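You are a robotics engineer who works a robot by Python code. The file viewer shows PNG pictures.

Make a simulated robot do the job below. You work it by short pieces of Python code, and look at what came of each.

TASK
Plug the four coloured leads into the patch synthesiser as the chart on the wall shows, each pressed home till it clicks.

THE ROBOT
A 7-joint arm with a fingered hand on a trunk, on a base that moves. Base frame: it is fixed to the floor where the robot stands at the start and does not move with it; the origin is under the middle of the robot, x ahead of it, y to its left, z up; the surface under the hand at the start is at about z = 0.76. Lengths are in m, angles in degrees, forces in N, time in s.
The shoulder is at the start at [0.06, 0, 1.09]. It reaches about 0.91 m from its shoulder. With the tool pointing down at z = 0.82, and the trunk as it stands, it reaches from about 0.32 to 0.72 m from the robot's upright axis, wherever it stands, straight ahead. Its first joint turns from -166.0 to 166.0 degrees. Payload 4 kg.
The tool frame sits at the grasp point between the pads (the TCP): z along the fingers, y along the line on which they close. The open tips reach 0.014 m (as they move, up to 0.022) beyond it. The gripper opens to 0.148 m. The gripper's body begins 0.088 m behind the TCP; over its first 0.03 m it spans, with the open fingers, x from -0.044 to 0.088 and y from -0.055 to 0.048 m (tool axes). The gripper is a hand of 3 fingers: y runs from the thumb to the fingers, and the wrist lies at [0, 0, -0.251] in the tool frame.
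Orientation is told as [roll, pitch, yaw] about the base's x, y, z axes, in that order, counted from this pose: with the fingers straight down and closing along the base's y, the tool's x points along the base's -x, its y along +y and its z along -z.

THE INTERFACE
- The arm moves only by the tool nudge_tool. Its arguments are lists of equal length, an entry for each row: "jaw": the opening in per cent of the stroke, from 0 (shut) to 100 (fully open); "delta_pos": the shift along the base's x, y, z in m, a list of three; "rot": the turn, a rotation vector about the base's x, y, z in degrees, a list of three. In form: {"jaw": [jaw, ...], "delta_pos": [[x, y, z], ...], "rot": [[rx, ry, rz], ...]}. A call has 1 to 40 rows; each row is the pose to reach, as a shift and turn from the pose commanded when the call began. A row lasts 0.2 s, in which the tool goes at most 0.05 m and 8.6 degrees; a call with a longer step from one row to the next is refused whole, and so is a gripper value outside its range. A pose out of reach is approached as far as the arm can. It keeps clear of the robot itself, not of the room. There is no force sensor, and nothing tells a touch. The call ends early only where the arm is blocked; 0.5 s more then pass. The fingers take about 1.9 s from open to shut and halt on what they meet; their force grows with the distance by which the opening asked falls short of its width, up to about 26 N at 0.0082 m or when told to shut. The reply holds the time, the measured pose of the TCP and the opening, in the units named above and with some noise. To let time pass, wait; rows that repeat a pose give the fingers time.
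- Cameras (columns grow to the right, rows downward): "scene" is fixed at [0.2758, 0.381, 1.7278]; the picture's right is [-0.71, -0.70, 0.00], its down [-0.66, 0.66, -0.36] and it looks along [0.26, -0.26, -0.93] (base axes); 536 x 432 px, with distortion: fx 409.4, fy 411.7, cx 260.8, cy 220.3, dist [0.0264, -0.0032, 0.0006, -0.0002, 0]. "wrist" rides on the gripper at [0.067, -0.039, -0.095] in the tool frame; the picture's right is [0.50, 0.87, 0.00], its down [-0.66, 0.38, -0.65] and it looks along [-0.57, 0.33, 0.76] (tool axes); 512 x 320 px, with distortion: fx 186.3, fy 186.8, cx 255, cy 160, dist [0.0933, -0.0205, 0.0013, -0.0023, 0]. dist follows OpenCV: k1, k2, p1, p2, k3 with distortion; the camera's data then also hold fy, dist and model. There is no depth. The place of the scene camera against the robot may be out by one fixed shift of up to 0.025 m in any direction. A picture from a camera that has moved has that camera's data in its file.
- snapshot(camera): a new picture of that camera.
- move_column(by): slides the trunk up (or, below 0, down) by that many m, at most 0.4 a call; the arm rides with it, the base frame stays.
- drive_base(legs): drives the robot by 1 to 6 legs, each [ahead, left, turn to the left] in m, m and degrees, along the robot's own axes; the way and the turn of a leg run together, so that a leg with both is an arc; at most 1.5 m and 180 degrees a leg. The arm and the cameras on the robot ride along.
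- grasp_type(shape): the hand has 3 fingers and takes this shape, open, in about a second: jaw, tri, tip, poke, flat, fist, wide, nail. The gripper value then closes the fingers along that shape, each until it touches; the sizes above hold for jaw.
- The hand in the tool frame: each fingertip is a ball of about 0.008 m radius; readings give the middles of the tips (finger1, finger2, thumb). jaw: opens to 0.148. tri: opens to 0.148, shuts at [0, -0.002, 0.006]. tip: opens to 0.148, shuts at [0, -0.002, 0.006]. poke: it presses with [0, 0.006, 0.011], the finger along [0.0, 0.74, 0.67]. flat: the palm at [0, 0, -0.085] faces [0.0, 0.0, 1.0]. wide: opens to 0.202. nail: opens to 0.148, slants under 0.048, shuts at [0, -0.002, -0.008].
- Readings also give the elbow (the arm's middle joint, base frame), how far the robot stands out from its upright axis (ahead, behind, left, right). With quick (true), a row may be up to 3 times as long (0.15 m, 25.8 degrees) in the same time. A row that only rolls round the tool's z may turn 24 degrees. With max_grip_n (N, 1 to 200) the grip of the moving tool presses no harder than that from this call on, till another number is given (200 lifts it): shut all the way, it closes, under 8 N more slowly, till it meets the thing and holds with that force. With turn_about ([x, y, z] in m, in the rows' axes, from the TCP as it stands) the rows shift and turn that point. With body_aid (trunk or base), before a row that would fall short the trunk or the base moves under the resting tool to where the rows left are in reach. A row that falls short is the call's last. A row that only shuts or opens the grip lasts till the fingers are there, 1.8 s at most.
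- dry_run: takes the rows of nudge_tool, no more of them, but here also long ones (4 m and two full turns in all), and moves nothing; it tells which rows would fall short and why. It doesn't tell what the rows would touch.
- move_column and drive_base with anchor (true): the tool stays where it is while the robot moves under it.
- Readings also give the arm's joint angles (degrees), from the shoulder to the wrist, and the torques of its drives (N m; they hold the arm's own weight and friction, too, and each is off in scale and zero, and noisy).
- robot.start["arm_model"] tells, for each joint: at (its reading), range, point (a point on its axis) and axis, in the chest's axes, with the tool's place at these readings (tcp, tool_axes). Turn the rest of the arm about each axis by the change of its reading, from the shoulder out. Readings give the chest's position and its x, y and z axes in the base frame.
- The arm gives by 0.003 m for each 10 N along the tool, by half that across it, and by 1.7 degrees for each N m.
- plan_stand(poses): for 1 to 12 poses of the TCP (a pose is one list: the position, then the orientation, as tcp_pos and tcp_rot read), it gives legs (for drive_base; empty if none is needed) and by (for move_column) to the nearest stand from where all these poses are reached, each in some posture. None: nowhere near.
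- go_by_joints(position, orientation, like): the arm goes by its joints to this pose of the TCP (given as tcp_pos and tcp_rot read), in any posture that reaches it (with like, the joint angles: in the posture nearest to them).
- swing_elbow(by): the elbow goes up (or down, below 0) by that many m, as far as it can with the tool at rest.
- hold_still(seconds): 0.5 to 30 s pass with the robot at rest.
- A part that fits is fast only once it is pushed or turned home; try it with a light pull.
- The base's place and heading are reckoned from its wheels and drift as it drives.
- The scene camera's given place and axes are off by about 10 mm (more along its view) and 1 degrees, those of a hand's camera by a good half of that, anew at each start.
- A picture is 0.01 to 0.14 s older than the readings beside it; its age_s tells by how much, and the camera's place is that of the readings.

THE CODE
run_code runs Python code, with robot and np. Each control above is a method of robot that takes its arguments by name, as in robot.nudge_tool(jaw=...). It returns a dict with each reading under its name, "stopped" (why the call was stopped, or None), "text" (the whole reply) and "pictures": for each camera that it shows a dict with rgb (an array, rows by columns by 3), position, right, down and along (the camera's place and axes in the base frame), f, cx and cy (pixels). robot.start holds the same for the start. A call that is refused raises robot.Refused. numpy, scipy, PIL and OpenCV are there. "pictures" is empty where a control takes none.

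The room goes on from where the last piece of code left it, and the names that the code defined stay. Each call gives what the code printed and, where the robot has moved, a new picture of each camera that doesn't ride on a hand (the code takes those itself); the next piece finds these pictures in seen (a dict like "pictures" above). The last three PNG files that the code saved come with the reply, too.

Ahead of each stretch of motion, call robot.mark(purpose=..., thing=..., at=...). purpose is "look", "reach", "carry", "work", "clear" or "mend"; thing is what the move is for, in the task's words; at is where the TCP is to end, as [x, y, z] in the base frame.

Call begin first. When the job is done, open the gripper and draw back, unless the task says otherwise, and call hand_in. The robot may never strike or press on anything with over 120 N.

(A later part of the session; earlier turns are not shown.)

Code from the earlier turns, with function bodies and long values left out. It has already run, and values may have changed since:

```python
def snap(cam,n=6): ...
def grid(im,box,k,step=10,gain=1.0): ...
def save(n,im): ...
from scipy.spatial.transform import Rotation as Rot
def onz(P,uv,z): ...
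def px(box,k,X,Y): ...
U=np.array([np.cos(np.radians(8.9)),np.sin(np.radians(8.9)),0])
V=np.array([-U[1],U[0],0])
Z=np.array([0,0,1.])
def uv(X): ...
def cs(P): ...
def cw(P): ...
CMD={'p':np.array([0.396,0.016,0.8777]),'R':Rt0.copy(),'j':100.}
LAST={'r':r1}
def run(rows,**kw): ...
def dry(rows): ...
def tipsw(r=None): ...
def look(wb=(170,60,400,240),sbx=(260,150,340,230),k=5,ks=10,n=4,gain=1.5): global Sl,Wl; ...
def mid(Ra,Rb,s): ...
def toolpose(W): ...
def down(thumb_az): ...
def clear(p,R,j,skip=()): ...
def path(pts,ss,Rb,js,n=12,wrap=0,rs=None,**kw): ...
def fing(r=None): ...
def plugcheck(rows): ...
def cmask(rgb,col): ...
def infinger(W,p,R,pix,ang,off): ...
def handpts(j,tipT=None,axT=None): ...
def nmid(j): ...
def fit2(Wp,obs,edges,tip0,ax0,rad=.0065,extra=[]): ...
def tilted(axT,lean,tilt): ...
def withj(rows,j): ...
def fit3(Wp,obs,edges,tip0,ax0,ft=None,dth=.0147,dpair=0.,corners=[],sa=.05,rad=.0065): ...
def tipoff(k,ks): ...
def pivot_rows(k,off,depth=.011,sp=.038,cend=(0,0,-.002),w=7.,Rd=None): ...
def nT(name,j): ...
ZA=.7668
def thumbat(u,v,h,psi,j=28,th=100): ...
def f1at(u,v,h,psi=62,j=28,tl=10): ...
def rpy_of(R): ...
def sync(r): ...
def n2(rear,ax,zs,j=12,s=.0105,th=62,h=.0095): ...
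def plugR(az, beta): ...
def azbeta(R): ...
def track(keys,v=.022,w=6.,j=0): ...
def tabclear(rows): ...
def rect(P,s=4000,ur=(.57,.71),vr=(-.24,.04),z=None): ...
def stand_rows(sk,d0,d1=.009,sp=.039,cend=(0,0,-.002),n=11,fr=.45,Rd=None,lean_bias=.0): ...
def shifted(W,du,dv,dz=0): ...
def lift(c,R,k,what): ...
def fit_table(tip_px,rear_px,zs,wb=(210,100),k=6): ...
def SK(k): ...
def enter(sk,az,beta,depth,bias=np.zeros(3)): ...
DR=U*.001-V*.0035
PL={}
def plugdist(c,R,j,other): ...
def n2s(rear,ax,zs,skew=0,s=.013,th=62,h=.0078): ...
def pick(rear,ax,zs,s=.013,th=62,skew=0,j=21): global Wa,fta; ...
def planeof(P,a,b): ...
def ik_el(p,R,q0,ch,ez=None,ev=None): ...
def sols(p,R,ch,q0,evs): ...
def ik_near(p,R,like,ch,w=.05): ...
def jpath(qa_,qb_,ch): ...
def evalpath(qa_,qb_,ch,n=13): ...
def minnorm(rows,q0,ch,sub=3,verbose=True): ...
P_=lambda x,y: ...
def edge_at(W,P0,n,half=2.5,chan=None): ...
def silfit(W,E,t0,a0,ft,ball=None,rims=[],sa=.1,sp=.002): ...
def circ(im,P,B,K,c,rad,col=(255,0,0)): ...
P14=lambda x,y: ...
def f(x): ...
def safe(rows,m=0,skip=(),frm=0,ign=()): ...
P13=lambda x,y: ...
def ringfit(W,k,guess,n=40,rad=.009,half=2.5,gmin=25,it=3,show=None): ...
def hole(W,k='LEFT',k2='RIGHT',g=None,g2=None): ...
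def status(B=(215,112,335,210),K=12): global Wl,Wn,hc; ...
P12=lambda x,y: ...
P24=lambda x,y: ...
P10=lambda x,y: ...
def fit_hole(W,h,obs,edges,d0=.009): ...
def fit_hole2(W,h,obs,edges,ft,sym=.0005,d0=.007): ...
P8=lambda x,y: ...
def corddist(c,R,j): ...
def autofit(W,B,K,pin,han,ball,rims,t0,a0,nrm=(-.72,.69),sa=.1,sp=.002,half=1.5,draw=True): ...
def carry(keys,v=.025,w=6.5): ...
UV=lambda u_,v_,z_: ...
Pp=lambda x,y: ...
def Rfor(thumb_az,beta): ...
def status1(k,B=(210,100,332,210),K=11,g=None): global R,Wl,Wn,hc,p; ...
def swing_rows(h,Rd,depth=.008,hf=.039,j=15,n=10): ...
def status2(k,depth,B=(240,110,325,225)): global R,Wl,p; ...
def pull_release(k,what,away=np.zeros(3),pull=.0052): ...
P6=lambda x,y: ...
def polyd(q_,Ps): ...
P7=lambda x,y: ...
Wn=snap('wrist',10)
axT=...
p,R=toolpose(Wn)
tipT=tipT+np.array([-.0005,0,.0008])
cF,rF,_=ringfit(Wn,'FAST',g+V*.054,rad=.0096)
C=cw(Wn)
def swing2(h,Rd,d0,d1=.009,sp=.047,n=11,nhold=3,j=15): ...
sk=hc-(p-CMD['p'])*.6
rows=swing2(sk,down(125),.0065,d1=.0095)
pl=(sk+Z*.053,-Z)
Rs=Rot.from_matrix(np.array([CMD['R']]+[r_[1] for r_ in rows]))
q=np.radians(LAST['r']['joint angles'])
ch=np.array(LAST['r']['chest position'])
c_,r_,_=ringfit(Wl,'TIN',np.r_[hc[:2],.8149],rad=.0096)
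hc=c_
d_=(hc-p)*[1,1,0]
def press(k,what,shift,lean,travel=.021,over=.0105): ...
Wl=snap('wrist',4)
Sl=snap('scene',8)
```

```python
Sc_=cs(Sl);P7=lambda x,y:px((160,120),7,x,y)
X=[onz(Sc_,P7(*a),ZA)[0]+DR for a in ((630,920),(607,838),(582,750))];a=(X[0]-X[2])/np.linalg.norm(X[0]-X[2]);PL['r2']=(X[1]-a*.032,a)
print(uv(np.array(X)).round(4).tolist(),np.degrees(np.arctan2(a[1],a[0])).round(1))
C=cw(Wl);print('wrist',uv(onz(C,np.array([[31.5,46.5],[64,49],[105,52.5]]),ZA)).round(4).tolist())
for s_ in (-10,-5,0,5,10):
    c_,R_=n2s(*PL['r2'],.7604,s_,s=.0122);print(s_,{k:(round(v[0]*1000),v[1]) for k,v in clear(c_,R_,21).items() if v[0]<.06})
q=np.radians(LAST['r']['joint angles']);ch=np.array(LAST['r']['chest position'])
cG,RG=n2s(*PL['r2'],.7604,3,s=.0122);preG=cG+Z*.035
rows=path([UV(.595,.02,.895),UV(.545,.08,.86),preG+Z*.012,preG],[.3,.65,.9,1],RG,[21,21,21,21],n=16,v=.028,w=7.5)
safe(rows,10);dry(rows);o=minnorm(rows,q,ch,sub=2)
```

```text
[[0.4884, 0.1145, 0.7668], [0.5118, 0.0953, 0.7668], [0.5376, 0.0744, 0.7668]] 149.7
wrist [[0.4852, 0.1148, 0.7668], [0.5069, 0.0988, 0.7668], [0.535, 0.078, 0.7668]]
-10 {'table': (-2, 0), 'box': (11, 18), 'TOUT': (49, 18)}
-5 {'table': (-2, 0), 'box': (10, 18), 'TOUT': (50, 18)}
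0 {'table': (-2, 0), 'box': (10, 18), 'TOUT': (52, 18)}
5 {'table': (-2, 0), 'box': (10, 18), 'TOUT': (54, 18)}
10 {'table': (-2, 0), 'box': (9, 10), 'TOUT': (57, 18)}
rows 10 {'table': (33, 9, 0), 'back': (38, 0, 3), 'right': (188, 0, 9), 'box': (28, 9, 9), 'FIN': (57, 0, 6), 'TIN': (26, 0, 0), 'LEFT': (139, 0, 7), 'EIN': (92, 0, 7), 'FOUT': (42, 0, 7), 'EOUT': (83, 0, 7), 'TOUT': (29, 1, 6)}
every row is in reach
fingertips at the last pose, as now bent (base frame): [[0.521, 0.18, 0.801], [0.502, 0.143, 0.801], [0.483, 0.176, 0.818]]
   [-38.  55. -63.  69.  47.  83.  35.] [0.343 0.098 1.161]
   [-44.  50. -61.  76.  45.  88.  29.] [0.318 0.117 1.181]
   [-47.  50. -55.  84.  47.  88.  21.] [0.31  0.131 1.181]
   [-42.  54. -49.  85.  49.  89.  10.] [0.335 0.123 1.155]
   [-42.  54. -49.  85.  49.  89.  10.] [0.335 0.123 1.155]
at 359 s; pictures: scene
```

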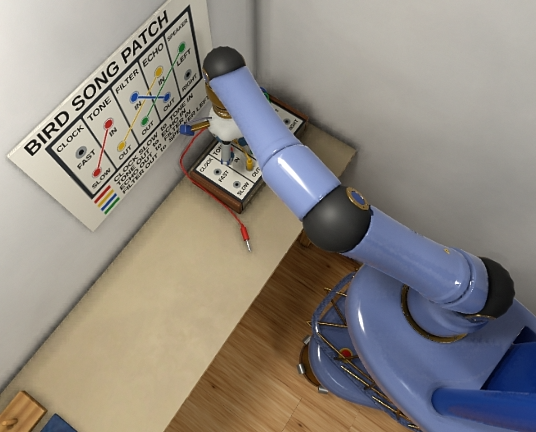

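```python
robot.mark(purpose='reach',thing='red lead, second plug',at=[float(x) for x in cG])
r=run(rows)
look(wb=(210,60,370,200),sbx=(160,100,300,270),k=7,ks=6,n=6,gain=1.2)
```

```text
t 361.9 stop None tcp [0.4975 0.1677 0.7999] err mm [-0.7 -0.7 -0.6] rot err [ 0.2 -0.  -0.2] w 0.0313
  tips [[0.0206, 0.0113, -0.0085], [-0.0194, 0.0123, -0.0071], [-0.0003, -0.0234, -0.008]] 
  q [-42.3, 54.3, -48.4, 84.9, 49.4, 88.6, 9.9] tq [-0.21, -17.27, -5.13, -3.84, 0.11, 0.42, -0.05] elbow [0.312, 0.1722, 1.1546] chest [0.0203, -0.0006, 0.979]
at 362 s; pictures: scene, a.png, b.png
```

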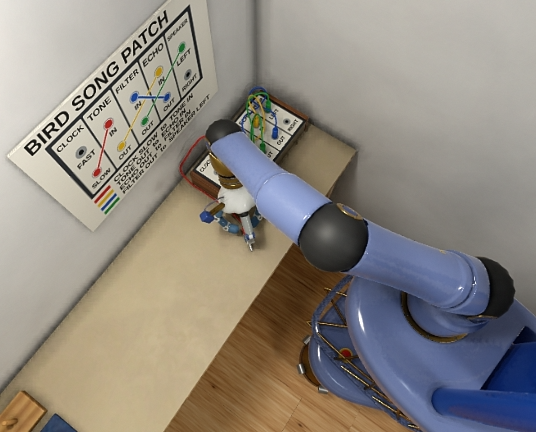

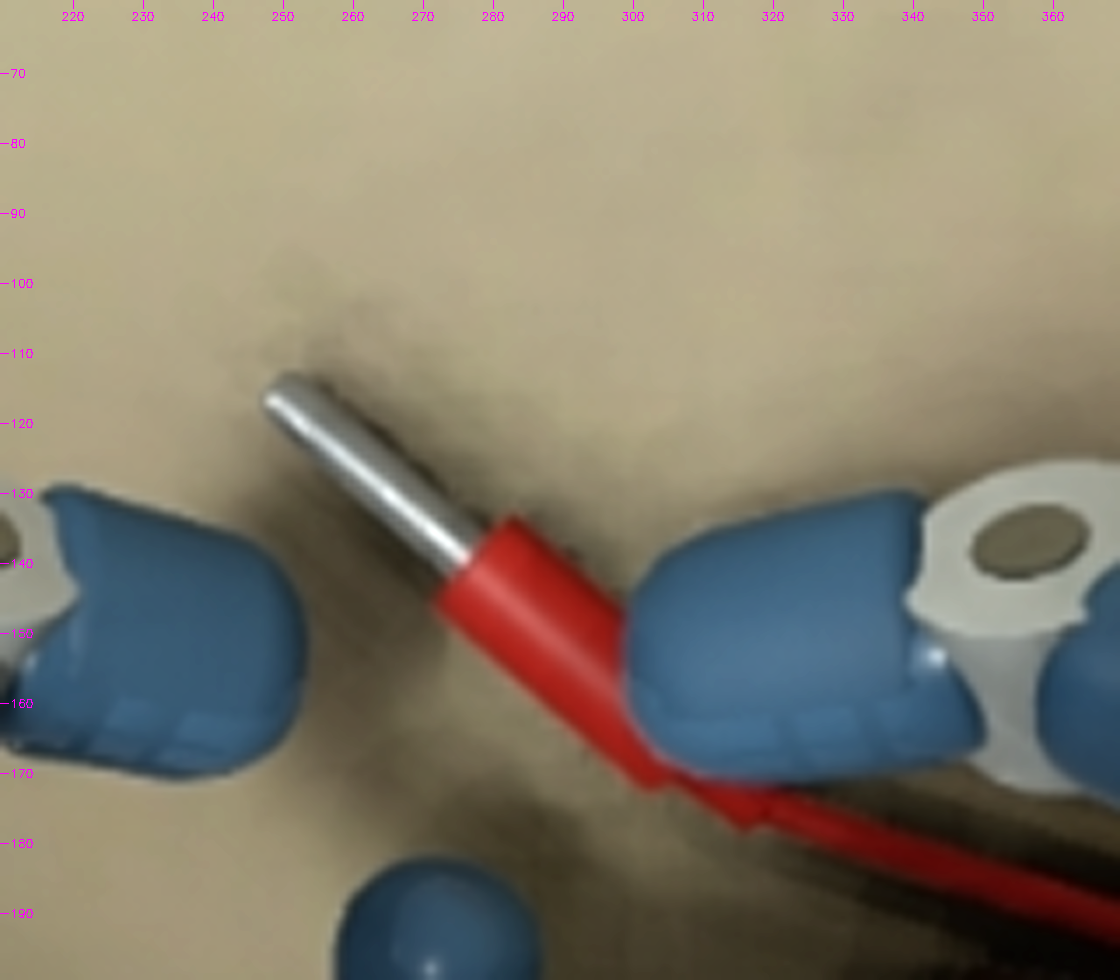

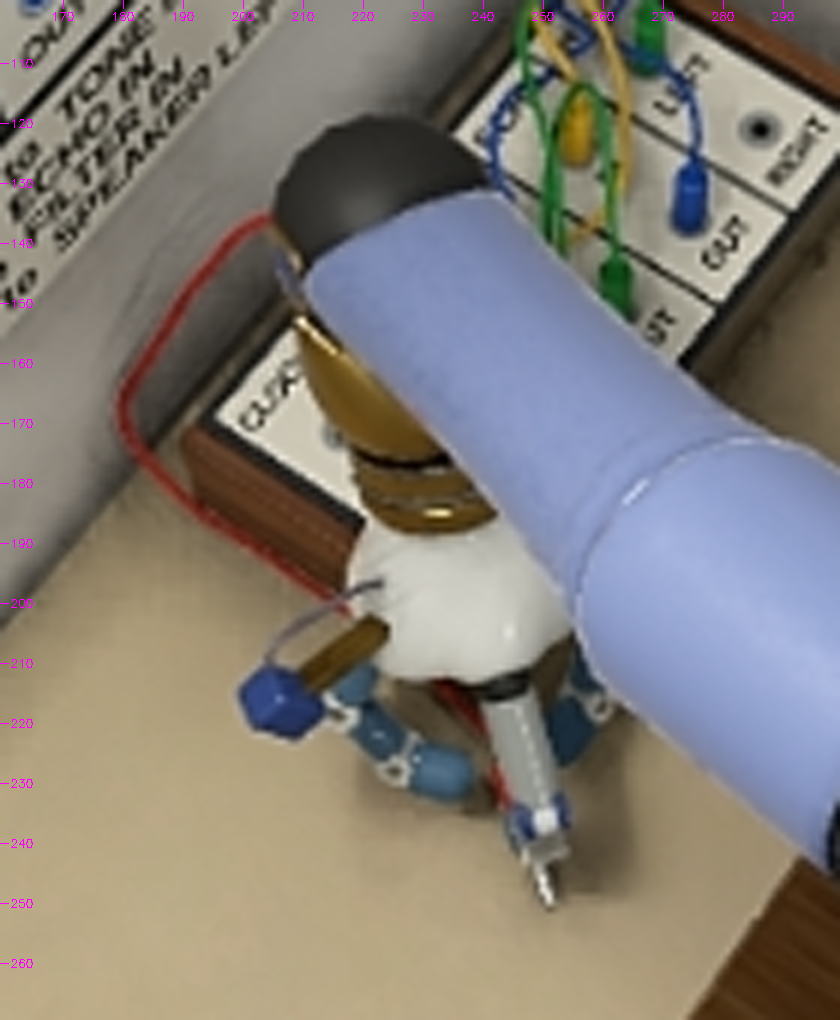

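```python
C=cw(Wl);P7=lambda x,y:px((210,60),7,x,y);p,R=toolpose(Wl)
b_=onz(C,P7(287,396),ZA)[0];f_=onz(C,P7(476,561),ZA)[0];a=(b_-f_)/np.linalg.norm(b_-f_)
print(uv(f_).round(4),np.linalg.norm(b_-f_).round(4),np.degrees(np.arctan2(a[1],a[0])).round(1),'moved',(uv(f_-a*.032-PL['r2'][0])*1000).round(1),'pic-cmd',(uv(p-CMD['p'])*1000).round(1));PL['r2']=(f_-a*.032,a)
cB,RB=n2s(*PL['r2'],.7603,4,s=.0122);cB=cB-(p-CMD['p'])*np.array([.6,.6,0])
R0_=CMD['R']
rows=[(cB+Z*h,mid(R0_,RB,f_),21) for h,f_ in ((.026,.5),(.015,1),(.007,1),(.002,1),(0,1))]
safe(rows,6,ign=('table',))
robot.mark(purpose='reach',thing='red lead, second plug',at=[float(x) for x in cB])
r=run(rows);fing();print((tipsw()[:,2]-.7605).round(4))
r=run([(cB,RB,0)],max_grip_n=5);fing();print((tipsw()[:,2]-.7605).round(4))
Wa=snap('wrist',3);fta=np.array(r['fingertips']);save('c.png',grid(Wa['rgb'],(210,100,370,230),6,gain=1.4))
rr_=np.hypot(fta[:,0],fta[:,1])
if rr_[:2].mean()>.0128:
    lift(cB,RB,'SLOW','red lead, second plug to CLOCK SLOW')
    Wn=snap('wrist',10);Wl=Wn;B=(215,105,335,210);save('a.png',grid(Wn['rgb'],B,12,gain=1.6))
```

```text
[0.5104 0.0921 0.7668] 0.0283 151.1 moved [-0.9 -2.6  0. ] pic-cmd [-0.3 -0.1 -0.7]
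rows 5 {'table': (-2, 4, 0), 'back': (91, 1, 20), 'right': (255, 0, 20), 'box': (10, 4, 18), 'FIN': (124, 4, 19), 'TIN': (84, 4, 19), 'LEFT': (214, 4, 20), 'EIN': (169, 4, 20), 'FOUT': (104, 4, 18), 'EOUT': (156, 4, 18), 'TOUT': (52, 4, 18)}
t 363.3 stop None tcp [0.4993 0.1655 0.766 ] err mm [1.8 0.4 0.6] rot err [ 0.2 -0.1 -0.2] w 0.0313
  tips [[0.0212, 0.0111, -0.0092], [-0.0199, 0.0108, -0.0092], [-0.0003, -0.0234, -0.008]] 
  q [-40.9, 57.5, -46.1, 84.6, 49.8, 85.6, 6.9] tq [-0.63, -15.81, -4.29, -2.81, -0.01, 0.13, -0.08] elbow [0.323, 0.1711, 1.1364] chest [0.0203, -0.0007, 0.9791]
t 363.3 w 0.0313 r [23.9 22.6 23.4] z [-9.2 -9.2 -8. ] y [11.1 10.8]
[0.0085 0.0085 0.0235]
t 364.5 stop None tcp [0.4968 0.1648 0.7659] err mm [-0.7 -0.3  0.5] rot err [ 0.1  0.  -0.1] w 0.017
  tips [[0.0145, 0.0074, -0.0086], [-0.0115, 0.0071, -0.0103], [-0.0002, -0.0174, -0.0088]] 
  q [-41.0, 57.4, -46.0, 84.9, 49.8, 85.5, 6.8] tq [0.23, -17.19, -5.01, -3.58, 0.05, 0.05, -0.1] elbow [0.323, 0.1711, 1.1364] chest [0.0203, -0.0006, 0.979]
t 364.5 w 0.017 r [16.3 13.5 17.4] z [ -8.6 -10.3  -8.8] y [7.4 7.1]
[0.0095 0.0111 0.0214]
t 365.7 stop None tcp [0.4994 0.1637 0.7875] err mm [ 1.9 -1.4 -0.9] rot err [ 0.2 -0.1 -0.2] w 0.0167
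  tips [[0.0128, 0.007, -0.0088], [-0.0115, 0.0071, -0.0103], [0.0001, -0.0167, -0.0094]] 
  q [-41.3, 55.2, -46.6, 84.4, 48.3, 87.3, 8.0] tq [0.38, -17.08, -4.77, -4.31, 0.03, 0.59, -0.06] elbow [0.3155, 0.1705, 1.1492] chest [0.0204, -0.0006, 0.979]
t 365.7 w 0.0167 r [14.6 13.5 16.7] z [ -8.8 -10.3  -9.4] y [7.  7.1]
at 366 s; pictures: scene, c.png, a.png
```

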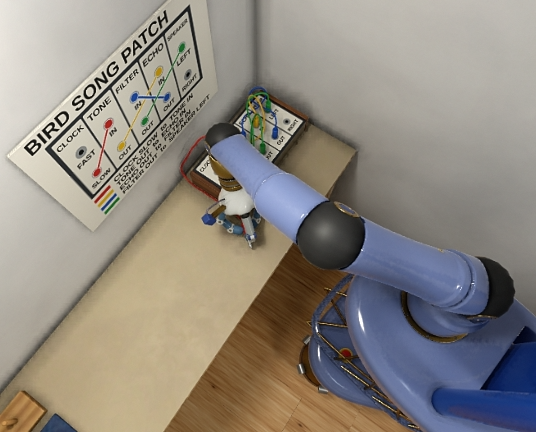

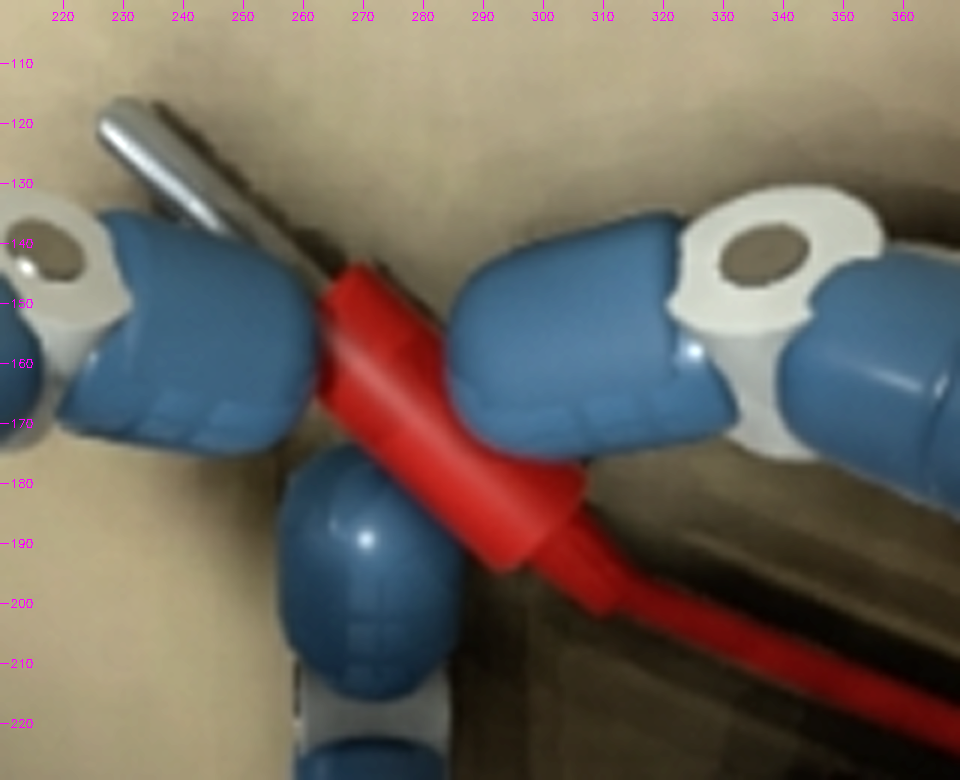

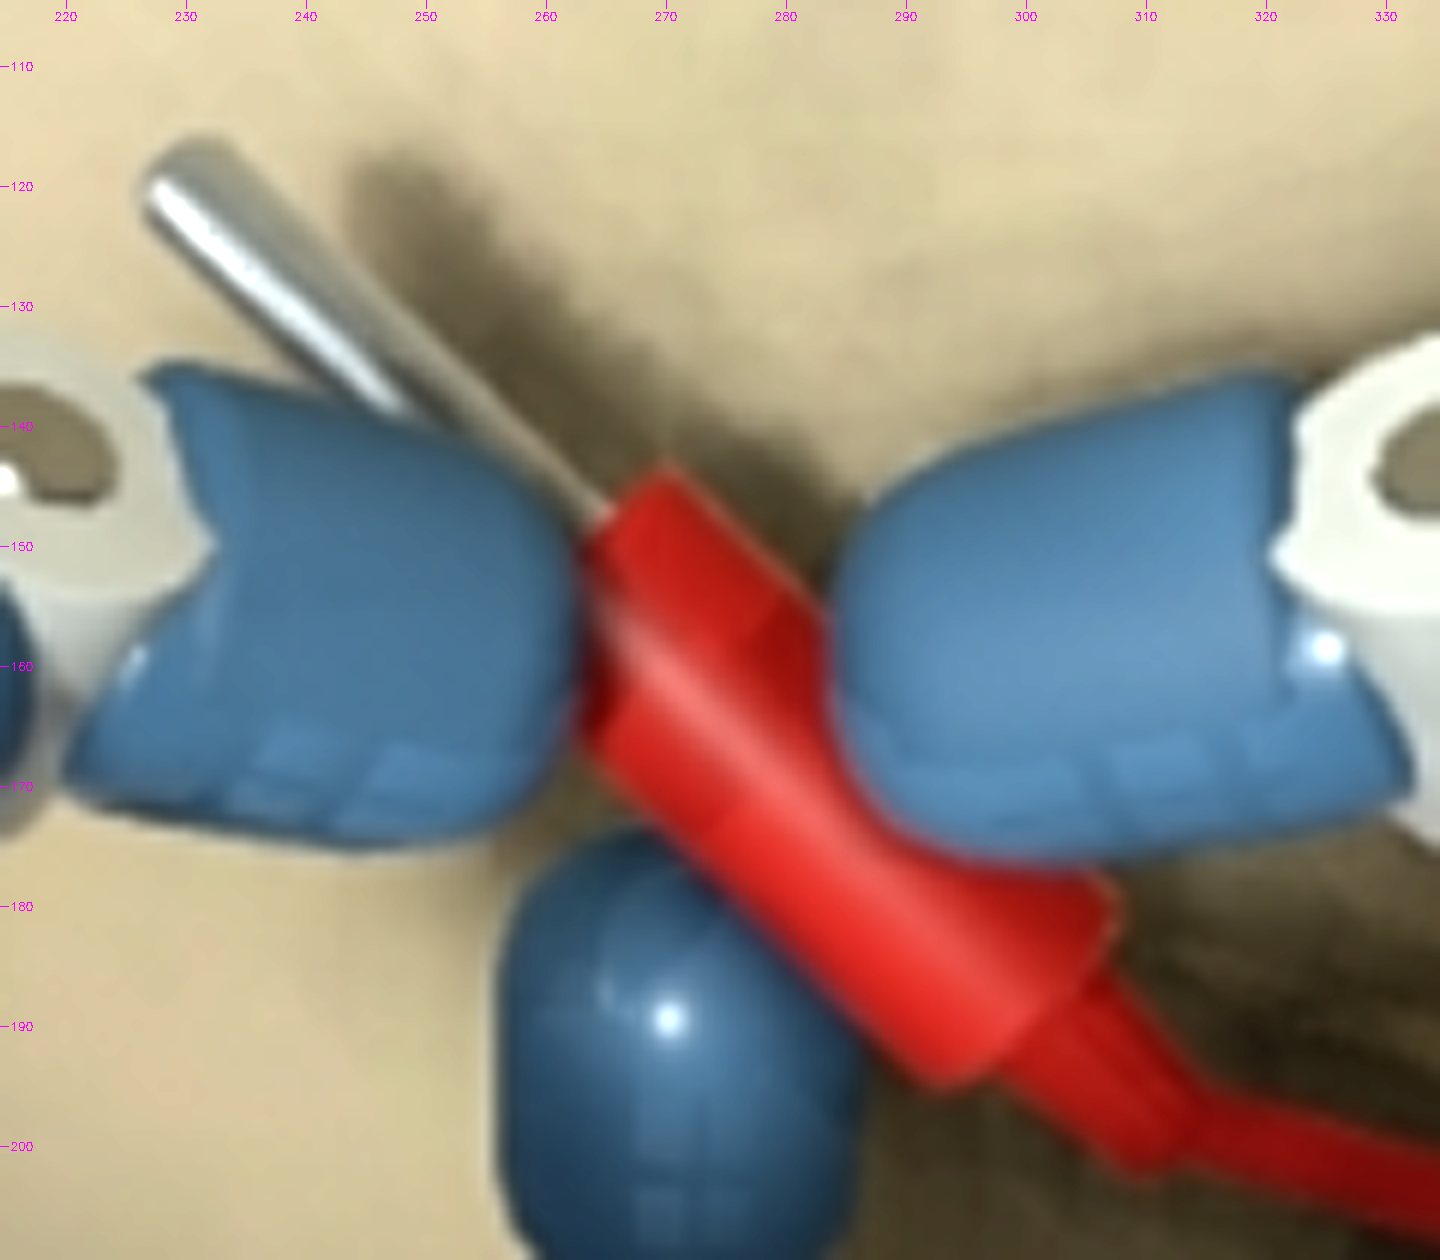

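```python
p,R=toolpose(Wa);t0_=R.T@(PL['r2'][0]+PL['r2'][1]*.062-p);a0_=R.T@PL['r2'][1];print(t0_,a0_)
tipT,axT=autofit(Wn,B,12,[(270,185),(310,227),(190,267),(240,320),(280,362)],[(720,512),(790,582),(620,793),(650,822),(880,1047)],[(140,190),(205,133),(165,150)],[((635,490),.030,.0065,.0004),((1055,1015),.0616,.0065,.0003)],t0_,a0_,nrm=(-.7,.71),sa=.1,sp=.002)
sk=SK('SLOW');Ri,AZ=Rfor(188,87.5);print(AZ,azbeta(CMD['R']))
for ta in (183,188,193):
    R_,_=Rfor(ta,87.5);print(ta,'entry',{k:(round(v[0]*1000),v[1]) for k,v in clear(sk-Z*.008-R_@tipT,R_,9).items() if v[0]<.03},'home',{k:(round(v[0]*1000),v[1]) for k,v in clear(sk+Z*.008,down(ta),9).items() if v[0]<.03})
ti=sk+Z*.012-Ri@tipT;print(uv(ti))
q=np.radians(LAST['r']['joint angles']);ch=np.array(LAST['r']['chest position'])
rows=carry([(UV(.525,.080,.84),AZ-22,20),(UV(.552,.055,.882),AZ-8,52),(ti+Z*.016-U*.008+V*.007,AZ,80),(ti,AZ,87.5)],v=.025,w=7)
safe(rows,8,frm=1);plugcheck(rows);dry(rows);o=minnorm(rows,q,ch,sub=2)
print(np.degrees(np.abs(np.diff([a for a,b in o],axis=0)).max(0)).round(1))
```

```text
[ 0.0041 -0.036   0.0161] [ 0.0643 -0.8801  0.4704]
[(-0.06, 34), (-0.03, 25), (-1.37, 140), (-0.27, 58), (-0.5, 52), (-0.4, 33), (-0.73, 34), (-0.17, 25), (0.07, 31), (-0.25, 39)]
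tip [ 0.0046 -0.035   0.0169] ax [ 0.0579 -0.8556  0.5144] res [-1.8 -2.5 -4.4  1.   0.7  3.5  4.3  1.8  2.6  0.6  0.8 -0.1 -0.7  0.2 -0.4 -2.8] sd [0.4 0.2 0.6] moved [0.5 1.  0.8]
dist [11.1 13.3 13.4] s [48.7 51.  29.5]
181.0 (np.float64(151.75946245341171), np.float64(3.0095704743766274))
183 entry {'box': (1, 13), 'TOUT': (7, 7)} home {'box': (7, 0), 'TIN': (17, 9), 'TOUT': (6, 8)}
188 entry {'box': (1, 13), 'TOUT': (6, 7)} home {'box': (7, 0), 'TIN': (13, 9), 'TOUT': (10, 8)}
193 entry {'box': (1, 13), 'TOUT': (6, 7)} home {'box': (7, 0), 'TIN': (9, 9), 'TOUT': (14, 8)}
[0.6073 0.0054 0.8656]
max turn 6.8 roll fix 1.8
rows 15 {'table': (33, 0, 6), 'back': (97, 0, 20), 'right': (229, 14, 9), 'box': (24, 14, 14), 'FIN': (87, 14, 7), 'TIN': (55, 14, 7), 'LEFT': (176, 14, 9), 'EIN': (132, 14, 9), 'FOUT': (66, 14, 8), 'EOUT': (110, 14, 9), 'TOUT': (22, 14, 7)}
plug clearance [26, 25, 33, 43, 53, 59, 60, 58, 49, 38, 30, 27, 26, 16, 9]
every row is in reach
fingertips at the last pose, as now bent (base frame): [[0.595, 0.112, 0.875], [0.596, 0.087, 0.875], [0.582, 0.097, 0.856]]
   [-43.  53. -48.  86.  47.  86.   7.] [0.33  0.125 1.16 ]
   [-56.  43. -56.  95.  40.  72.   5.] [0.267 0.147 1.211]
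   [-70.  35. -64. 106.  34.  52.   0.] [0.207 0.149 1.248]
   [-76.  27. -65. 120.  34.  24.  -9.] [0.174 0.128 1.272]
   [-45.  17. -30. 130.  25. -13. -12.] [0.196 0.049 1.291]
   [-38.  22. -23. 134.  16. -30.  -2.] [0.225 0.052 1.278]
[13.8  4.6 14.9  4.6 10.3 13.   7.2]
at 366 s; pictures: scene, a.png
```

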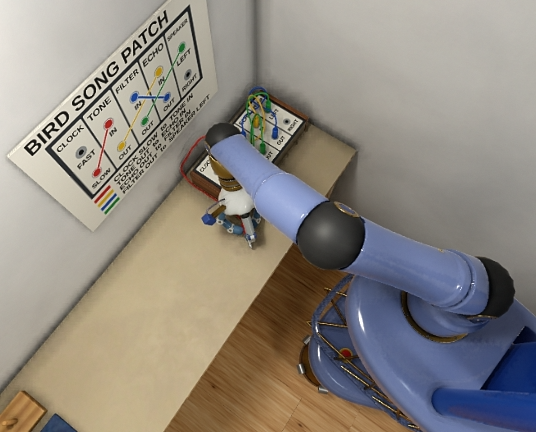

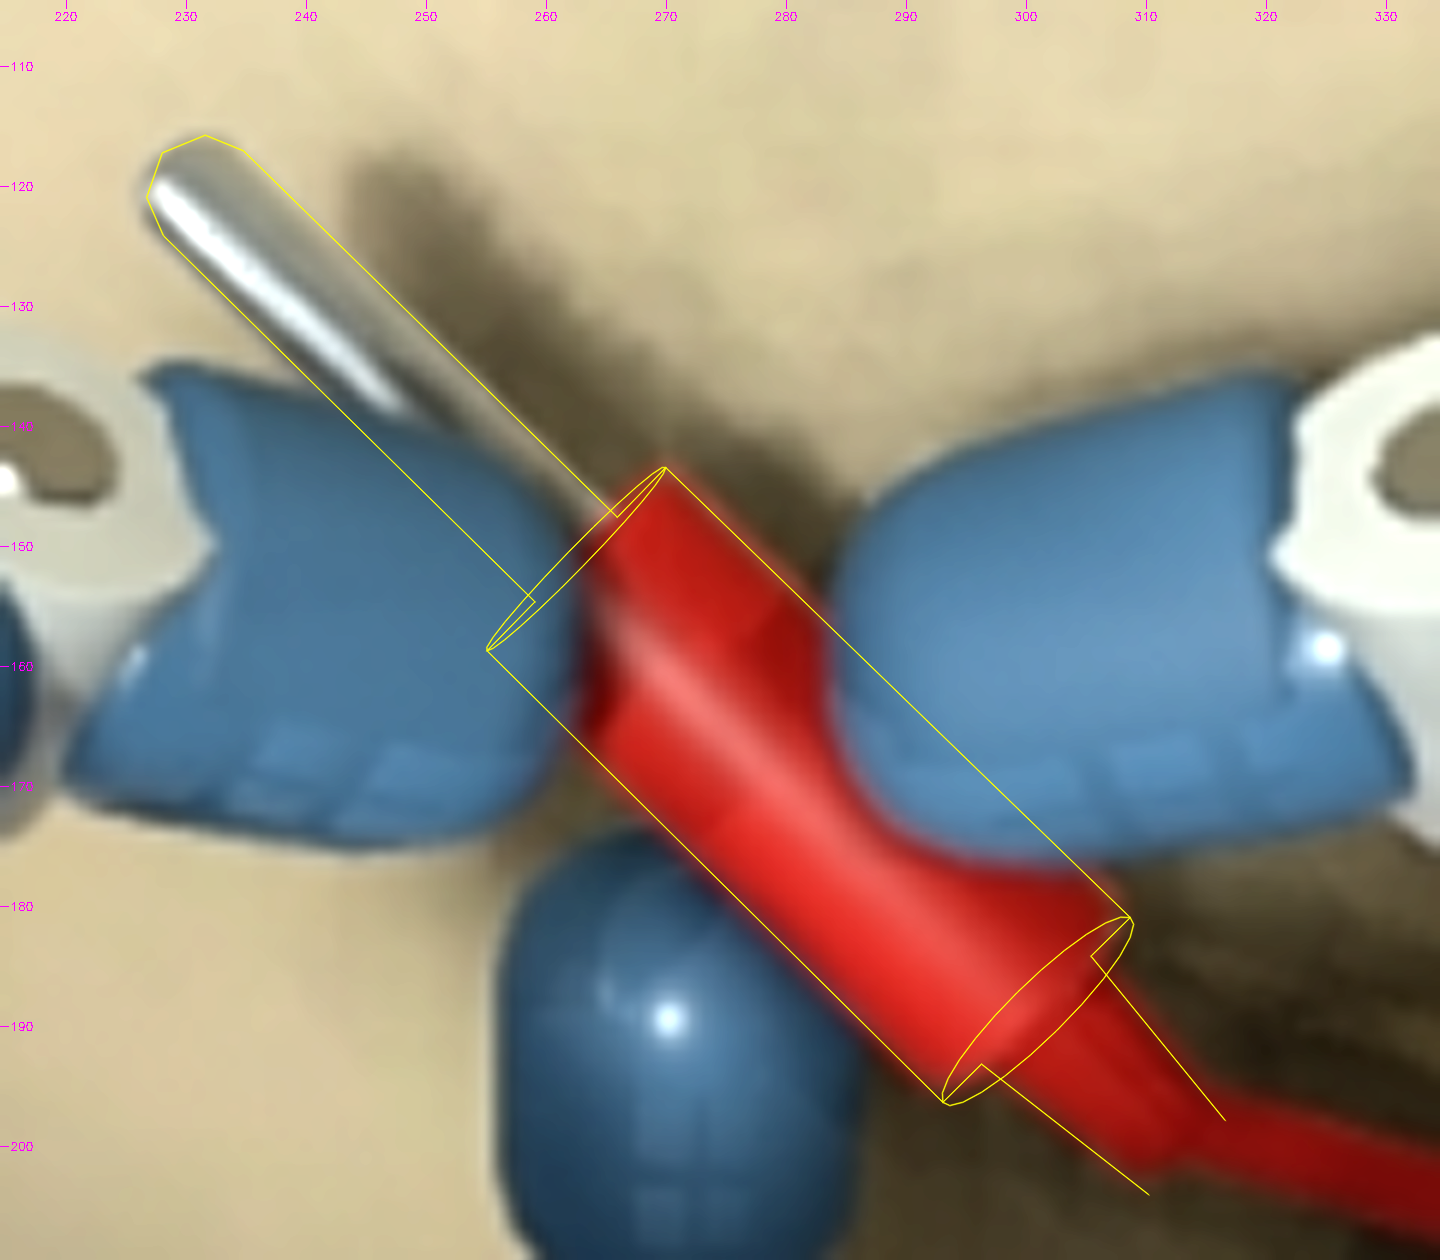

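```python
Ri,AZ=Rfor(189,86.5);ti=sk+Z*.012-Ri@tipT
for dz_ in (4,8,12):
    rows=carry([(UV(.525,.075,.84),AZ-12,14),(UV(.555,.045,.882),AZ+dz_,45),(ti+Z*.016-U*.008+V*.004,AZ+dz_*.4,78),(ti,AZ,86.5)],v=.025,w=7)
    o=minnorm(rows,q,ch,sub=2);print(dz_,np.degrees(np.abs(np.diff([a for a,b in o],axis=0)).max(0)).round(1),'min q6',np.degrees(min(a[5] for a,b in o)).round())
```

```text
max turn 7.3 roll fix 1.8
   [-42.  54. -47.  84.  47.  87.   6.] [0.335 0.122 1.156]
   [-49.  47. -51.  87.  38.  82.  -4.] [0.298 0.133 1.192]
   [-58.  36. -56.  98.  32.  63. -14.] [0.242 0.129 1.239]
   [-64.  26. -58. 113.  34.  36. -22.] [0.198 0.105 1.274]
   [-43.  16. -30. 126.  44.   0. -36.] [0.192 0.04  1.294]
   [-22.  21.  -5. 134.  22. -30. -13.] [0.228 0.017 1.282]
   [-22.  21.  -5. 134.  22. -30. -13.] [0.228 0.017 1.282]
4 [17.1  4.2 20.3  5.1 14.4 14.1 12.9] min q6 -30.0
max turn 7.6 roll fix 1.8
   [-42.  54. -47.  84.  47.  87.   6.] [0.335 0.122 1.156]
   [-49.  47. -51.  87.  37.  81.  -4.] [0.297 0.133 1.194]
   [-58.  36. -55.  98.  32.  63. -16.] [0.243 0.127 1.241]
   [-62.  25. -56. 113.  34.  37. -27.] [0.199 0.098 1.276]
   [-56.  19. -47. 126.  95.   8. -87.] [0.191 0.068 1.289]
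   [ -76.   48.  -72.  134.  148.   35. -114.] [0.21  0.211 1.197]
   [ -76.   48.  -72.  134.  148.   35. -114.] [0.21  0.211 1.197]
8 [16.2 12.9 20.9  5.  50.9 14.1 49.3] min q6 8.0
max turn 7.5 roll fix 1.8
   [-42.  54. -47.  84.  47.  87.   6.] [0.335 0.122 1.156]
   [-49.  47. -51.  87.  38.  82.  -3.] [0.298 0.133 1.192]
   [-56.  37. -54.  96.  32.  66. -17.] [0.249 0.128 1.235]
   [-60.  26. -55. 110.  33.  43. -29.] [0.207 0.098 1.272]
   [-49.  17. -40. 123.  51.  12. -48.] [0.19  0.05  1.293]
   [ -3.  19.  14. 133.  29. -27. -26.] [ 0.222 -0.019  1.286]
   [ -4.  21.  14. 134.  29. -33. -24.] [ 0.233 -0.018  1.281]
12 [34.7  3.9 39.1  4.7 13.7 16.1 14.1] min q6 -33.0
at 366 s; pictures: none, as the robot has not moved
```

```python
rows=carry([(UV(.525,.080,.84),AZ-22,20),(UV(.552,.055,.882),AZ-8,52),(ti+Z*.016-U*.008+V*.007,AZ,79),(ti,AZ,86.5)],v=.025,w=6.5)
safe(rows,8,frm=1);plugcheck(rows);o=minnorm(rows,q,ch,sub=2);print(np.degrees(np.abs(np.diff([a for a,b in o],axis=0)).max(0)).round(1))
robot.mark(purpose='carry',thing='red lead, second plug to CLOCK SLOW',at=[float(x) for x in ti])
r=run(rows);fing()
Wn=snap('wrist',10);Wl=Wn;B=(205,90,332,210);save('a.png',grid(Wn['rgb'],B,11,gain=1.6));save('b.png',grid(Wn['rgb'],(0,0,512,320),2,step=40,gain=1.2))
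Sl=snap('scene',4);save('c.png',grid(Sl['rgb'],(150,90,310,250),6,step=10))
```

```text
max turn 6.3 roll fix 1.8
rows 16 {'table': (32, 0, 6), 'back': (96, 0, 20), 'right': (228, 15, 9), 'box': (24, 15, 14), 'FIN': (86, 15, 7), 'TIN': (54, 15, 7), 'LEFT': (174, 15, 9), 'EIN': (130, 15, 9), 'FOUT': (66, 15, 8), 'EOUT': (110, 15, 9), 'TOUT': (22, 15, 7)}
plug clearance [26, 25, 31, 40, 49, 56, 60, 61, 55, 46, 36, 29, 27, 26, 16, 9]
   [-43.  54. -48.  86.  47.  86.   7.] [0.331 0.124 1.159]
   [-55.  44. -55.  94.  40.  74.   5.] [0.274 0.145 1.207]
   [-67.  36. -63. 104.  35.  56.   0.] [0.216 0.149 1.243]
   [-76.  29. -66. 117.  34.  32.  -7.] [0.178 0.134 1.268]
   [-54.  18. -40. 127.  35.  -1. -21.] [0.188 0.061 1.291]
   [-33.  21. -19. 134.  16. -29.  -4.] [0.225 0.041 1.28 ]
   [-33.  21. -19. 134.  16. -29.  -4.] [0.225 0.041 1.28 ]
[15.   4.4 16.7  4.2 10.6 12.2  7.7]
t 369.2 stop None tcp [0.6002 0.0981 0.8652] err mm [ 0.4 -1.3 -0.3] rot err [0.5 0.1 0.2] w 0.0161
  tips [[0.0128, 0.007, -0.0088], [-0.0129, 0.0071, -0.0077], [-0.0003, -0.0159, -0.0082]] 
  q [-24.2, 20.7, -8.5, 133.3, 19.9, -29.4, -10.5] tq [0.29, -11.02, -0.6, -4.18, -0.09, -0.97, -0.03] elbow [0.2222, 0.0574, 1.2822] chest [0.0195, -0.0025, 0.9782]
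t 369.2 w 0.0161 r [14.6 14.7 15.9] z [-8.8 -7.7 -8.2] y [7.  7.1]
at 369 s; pictures: scene, a.png, b.png, c.png
```

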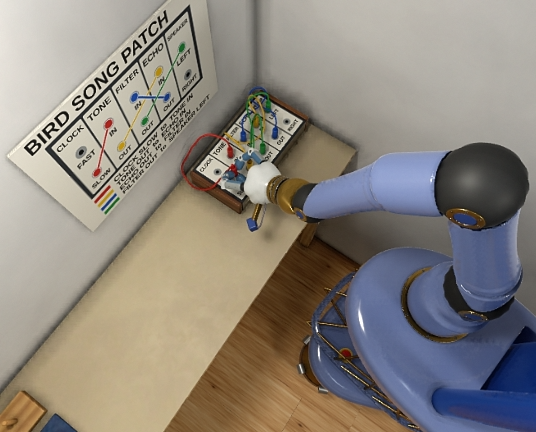

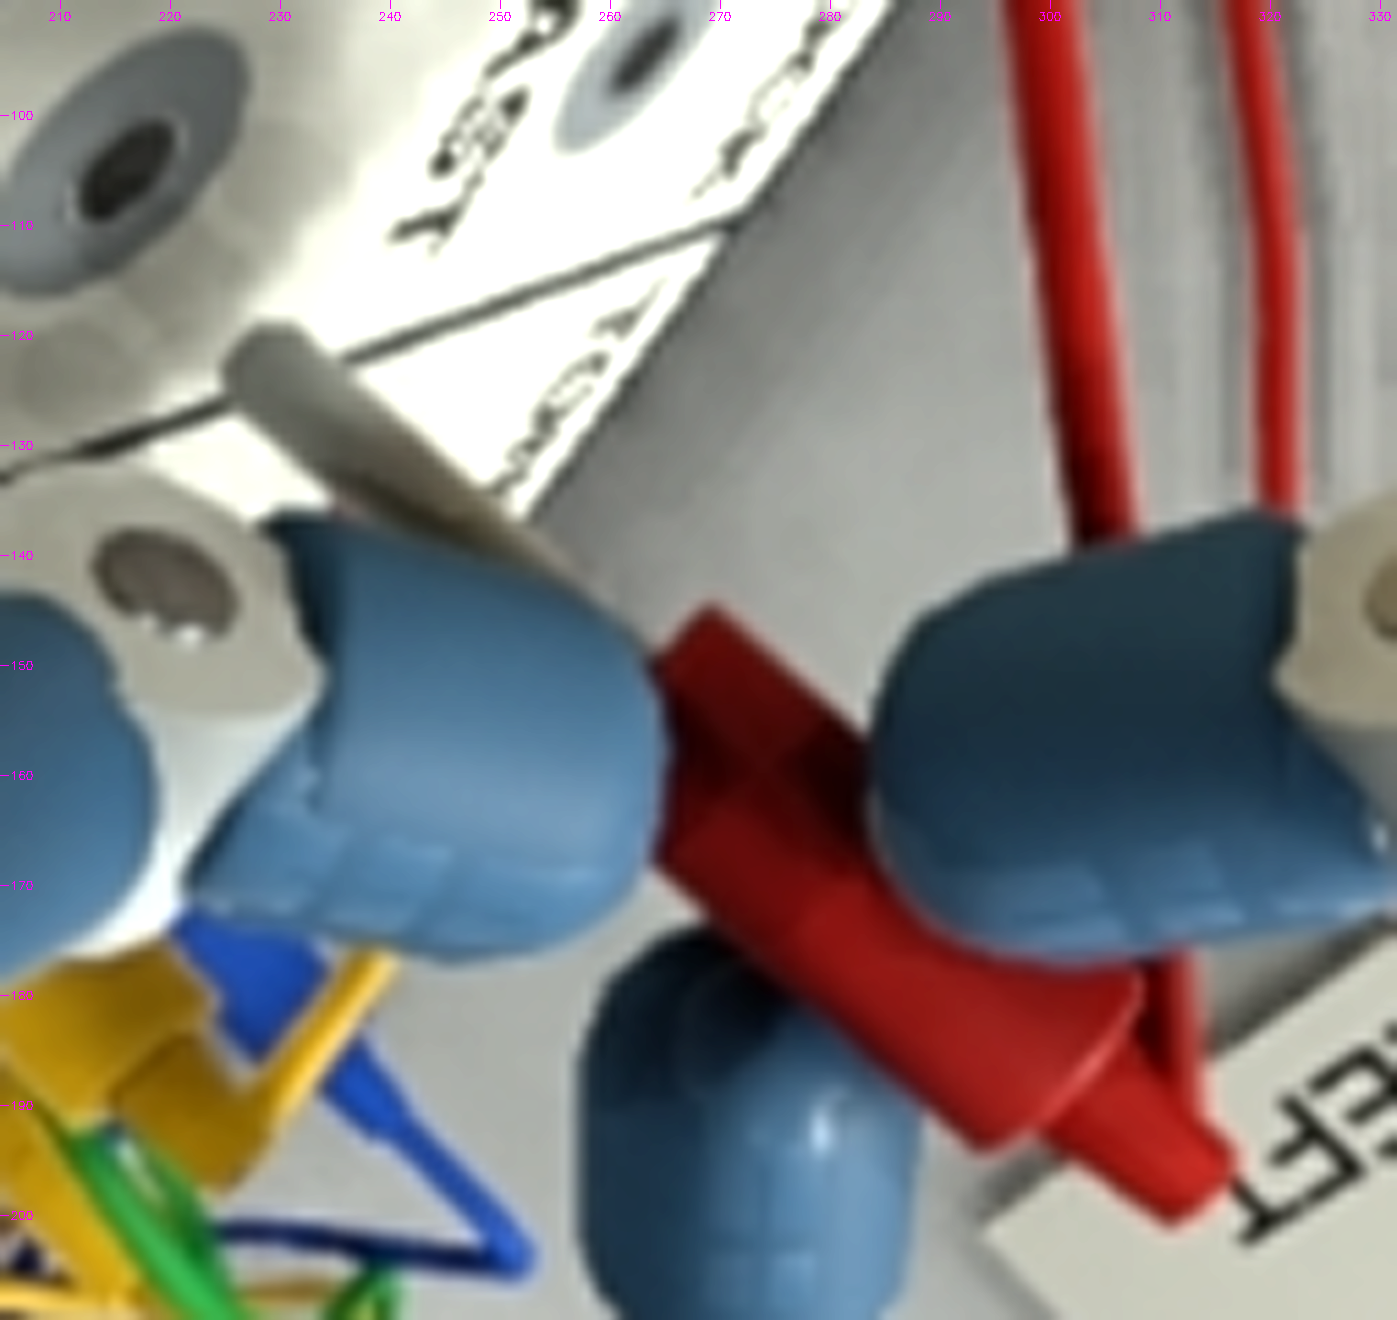

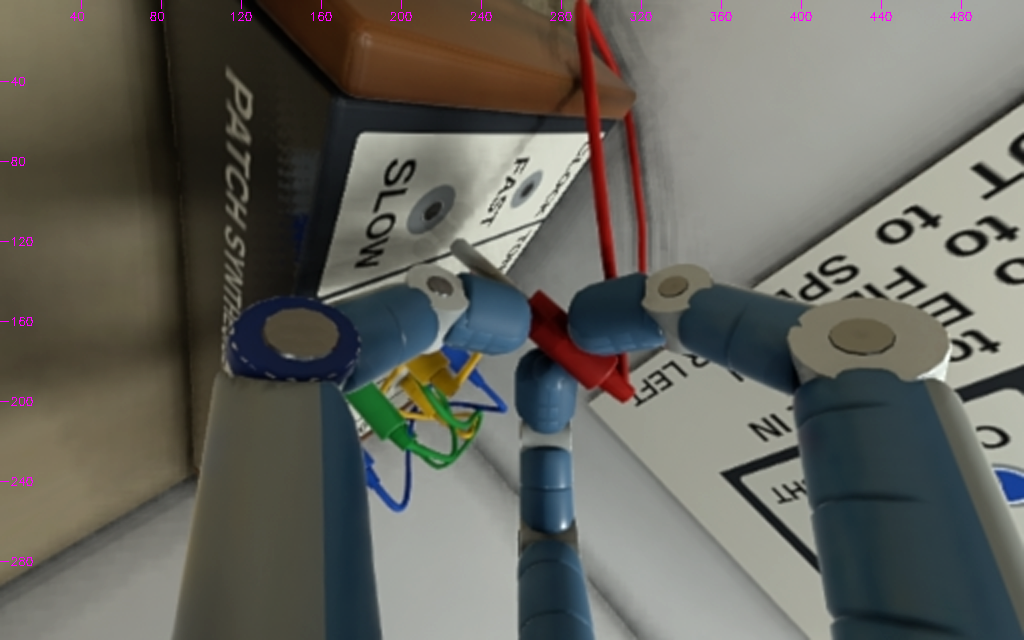

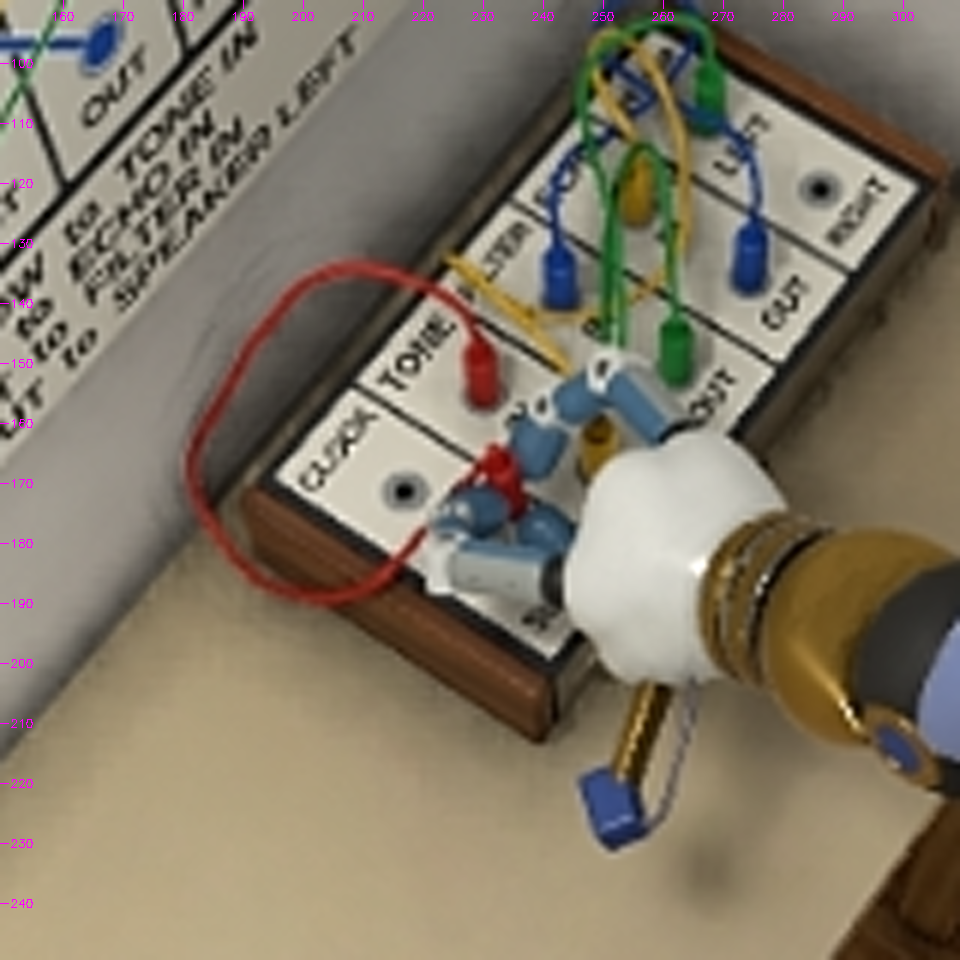

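```python
t_old,a_old=tipT.copy(),axT.copy()
tipT,axT=autofit(Wn,B,11,[(380,395),(440,446),(470,470),(270,440),(310,477)],[(760,640),(800,676),(840,712),(672,886),(692,904),(935,1114),(960,1135)],[(220,368),(275,322),(240,337)],[((682,630),.030,.0065,.0004),((1085,1070),.0616,.0065,.0003)],t_old,a_old,nrm=(-.66,.75),sa=.15,sp=.003)
hc=hole(Wn,'SLOW','FAST');p,R=toolpose(Wn)
print('ball-hole',(uv(p+R@(tipT-axT*.003)-hc)*1000).round(1),'axis',uv(R@axT).round(3),'pic-cmd',(uv(p-CMD['p'])*1000).round(1),azbeta(CMD['R']))
for b_ in (84,86,88):
    R_,_=Rfor(189,b_);print(b_,{k:(round(v[0]*1000,1),v[1]) for k,v in clear(sk-Z*.007-R_@tipT,R_,10).items() if v[0]<.02})
```

```text
[(0.35, 93), (0.5, 118), (0.68, 114), (0.05, 114), (-0.07, 116), (0.34, 77), (0.2, 88), (0.13, 100), (-0.18, 101), (-0.14, 92), (0.1, 77), (0.22, 85)]
tip [ 0.0018 -0.0351  0.0169] ax [ 0.0254 -0.8808  0.4728] res [-0.6 -0.6 -0.7 -0.3 -0.4  1.3  1.6  1.6  0.8  1.1  0.4  0.5  0.4 -0.  -0.5  0.7 -0.7 -1.4] sd [0.4 0.2 0.7] moved [-2.8 -0.1 -0. ]
dist [12.5 13.6 13.1] s [49.  49.2 28.9]
FAST n 36 centre uv [0.6598 0.009  0.8149] r 9.34 rms 0.3
SLOW n 40 centre uv [0.6021 0.009  0.8149] r 9.44 rms 0.2
scale 1.006 by radius 1.0168 hole [0.6026 0.0086 0.8146]
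ball-hole [ 1.3 -3.3 13.5] axis [-0.112 -0.012 -0.994] pic-cmd [ 1.6 -0.7 -1.8] (np.float64(-160.5204705848676), np.float64(83.47973761261923))
84 {'box': (np.float64(1.3), 13), 'TOUT': (np.float64(6.6), 7)}
86 {'box': (np.float64(0.3), 13), 'TOUT': (np.float64(6.7), 7)}
88 {'box': (np.float64(-0.7), 13), 'TOUT': (np.float64(6.9), 7)}
at 369 s; pictures: a.png
```

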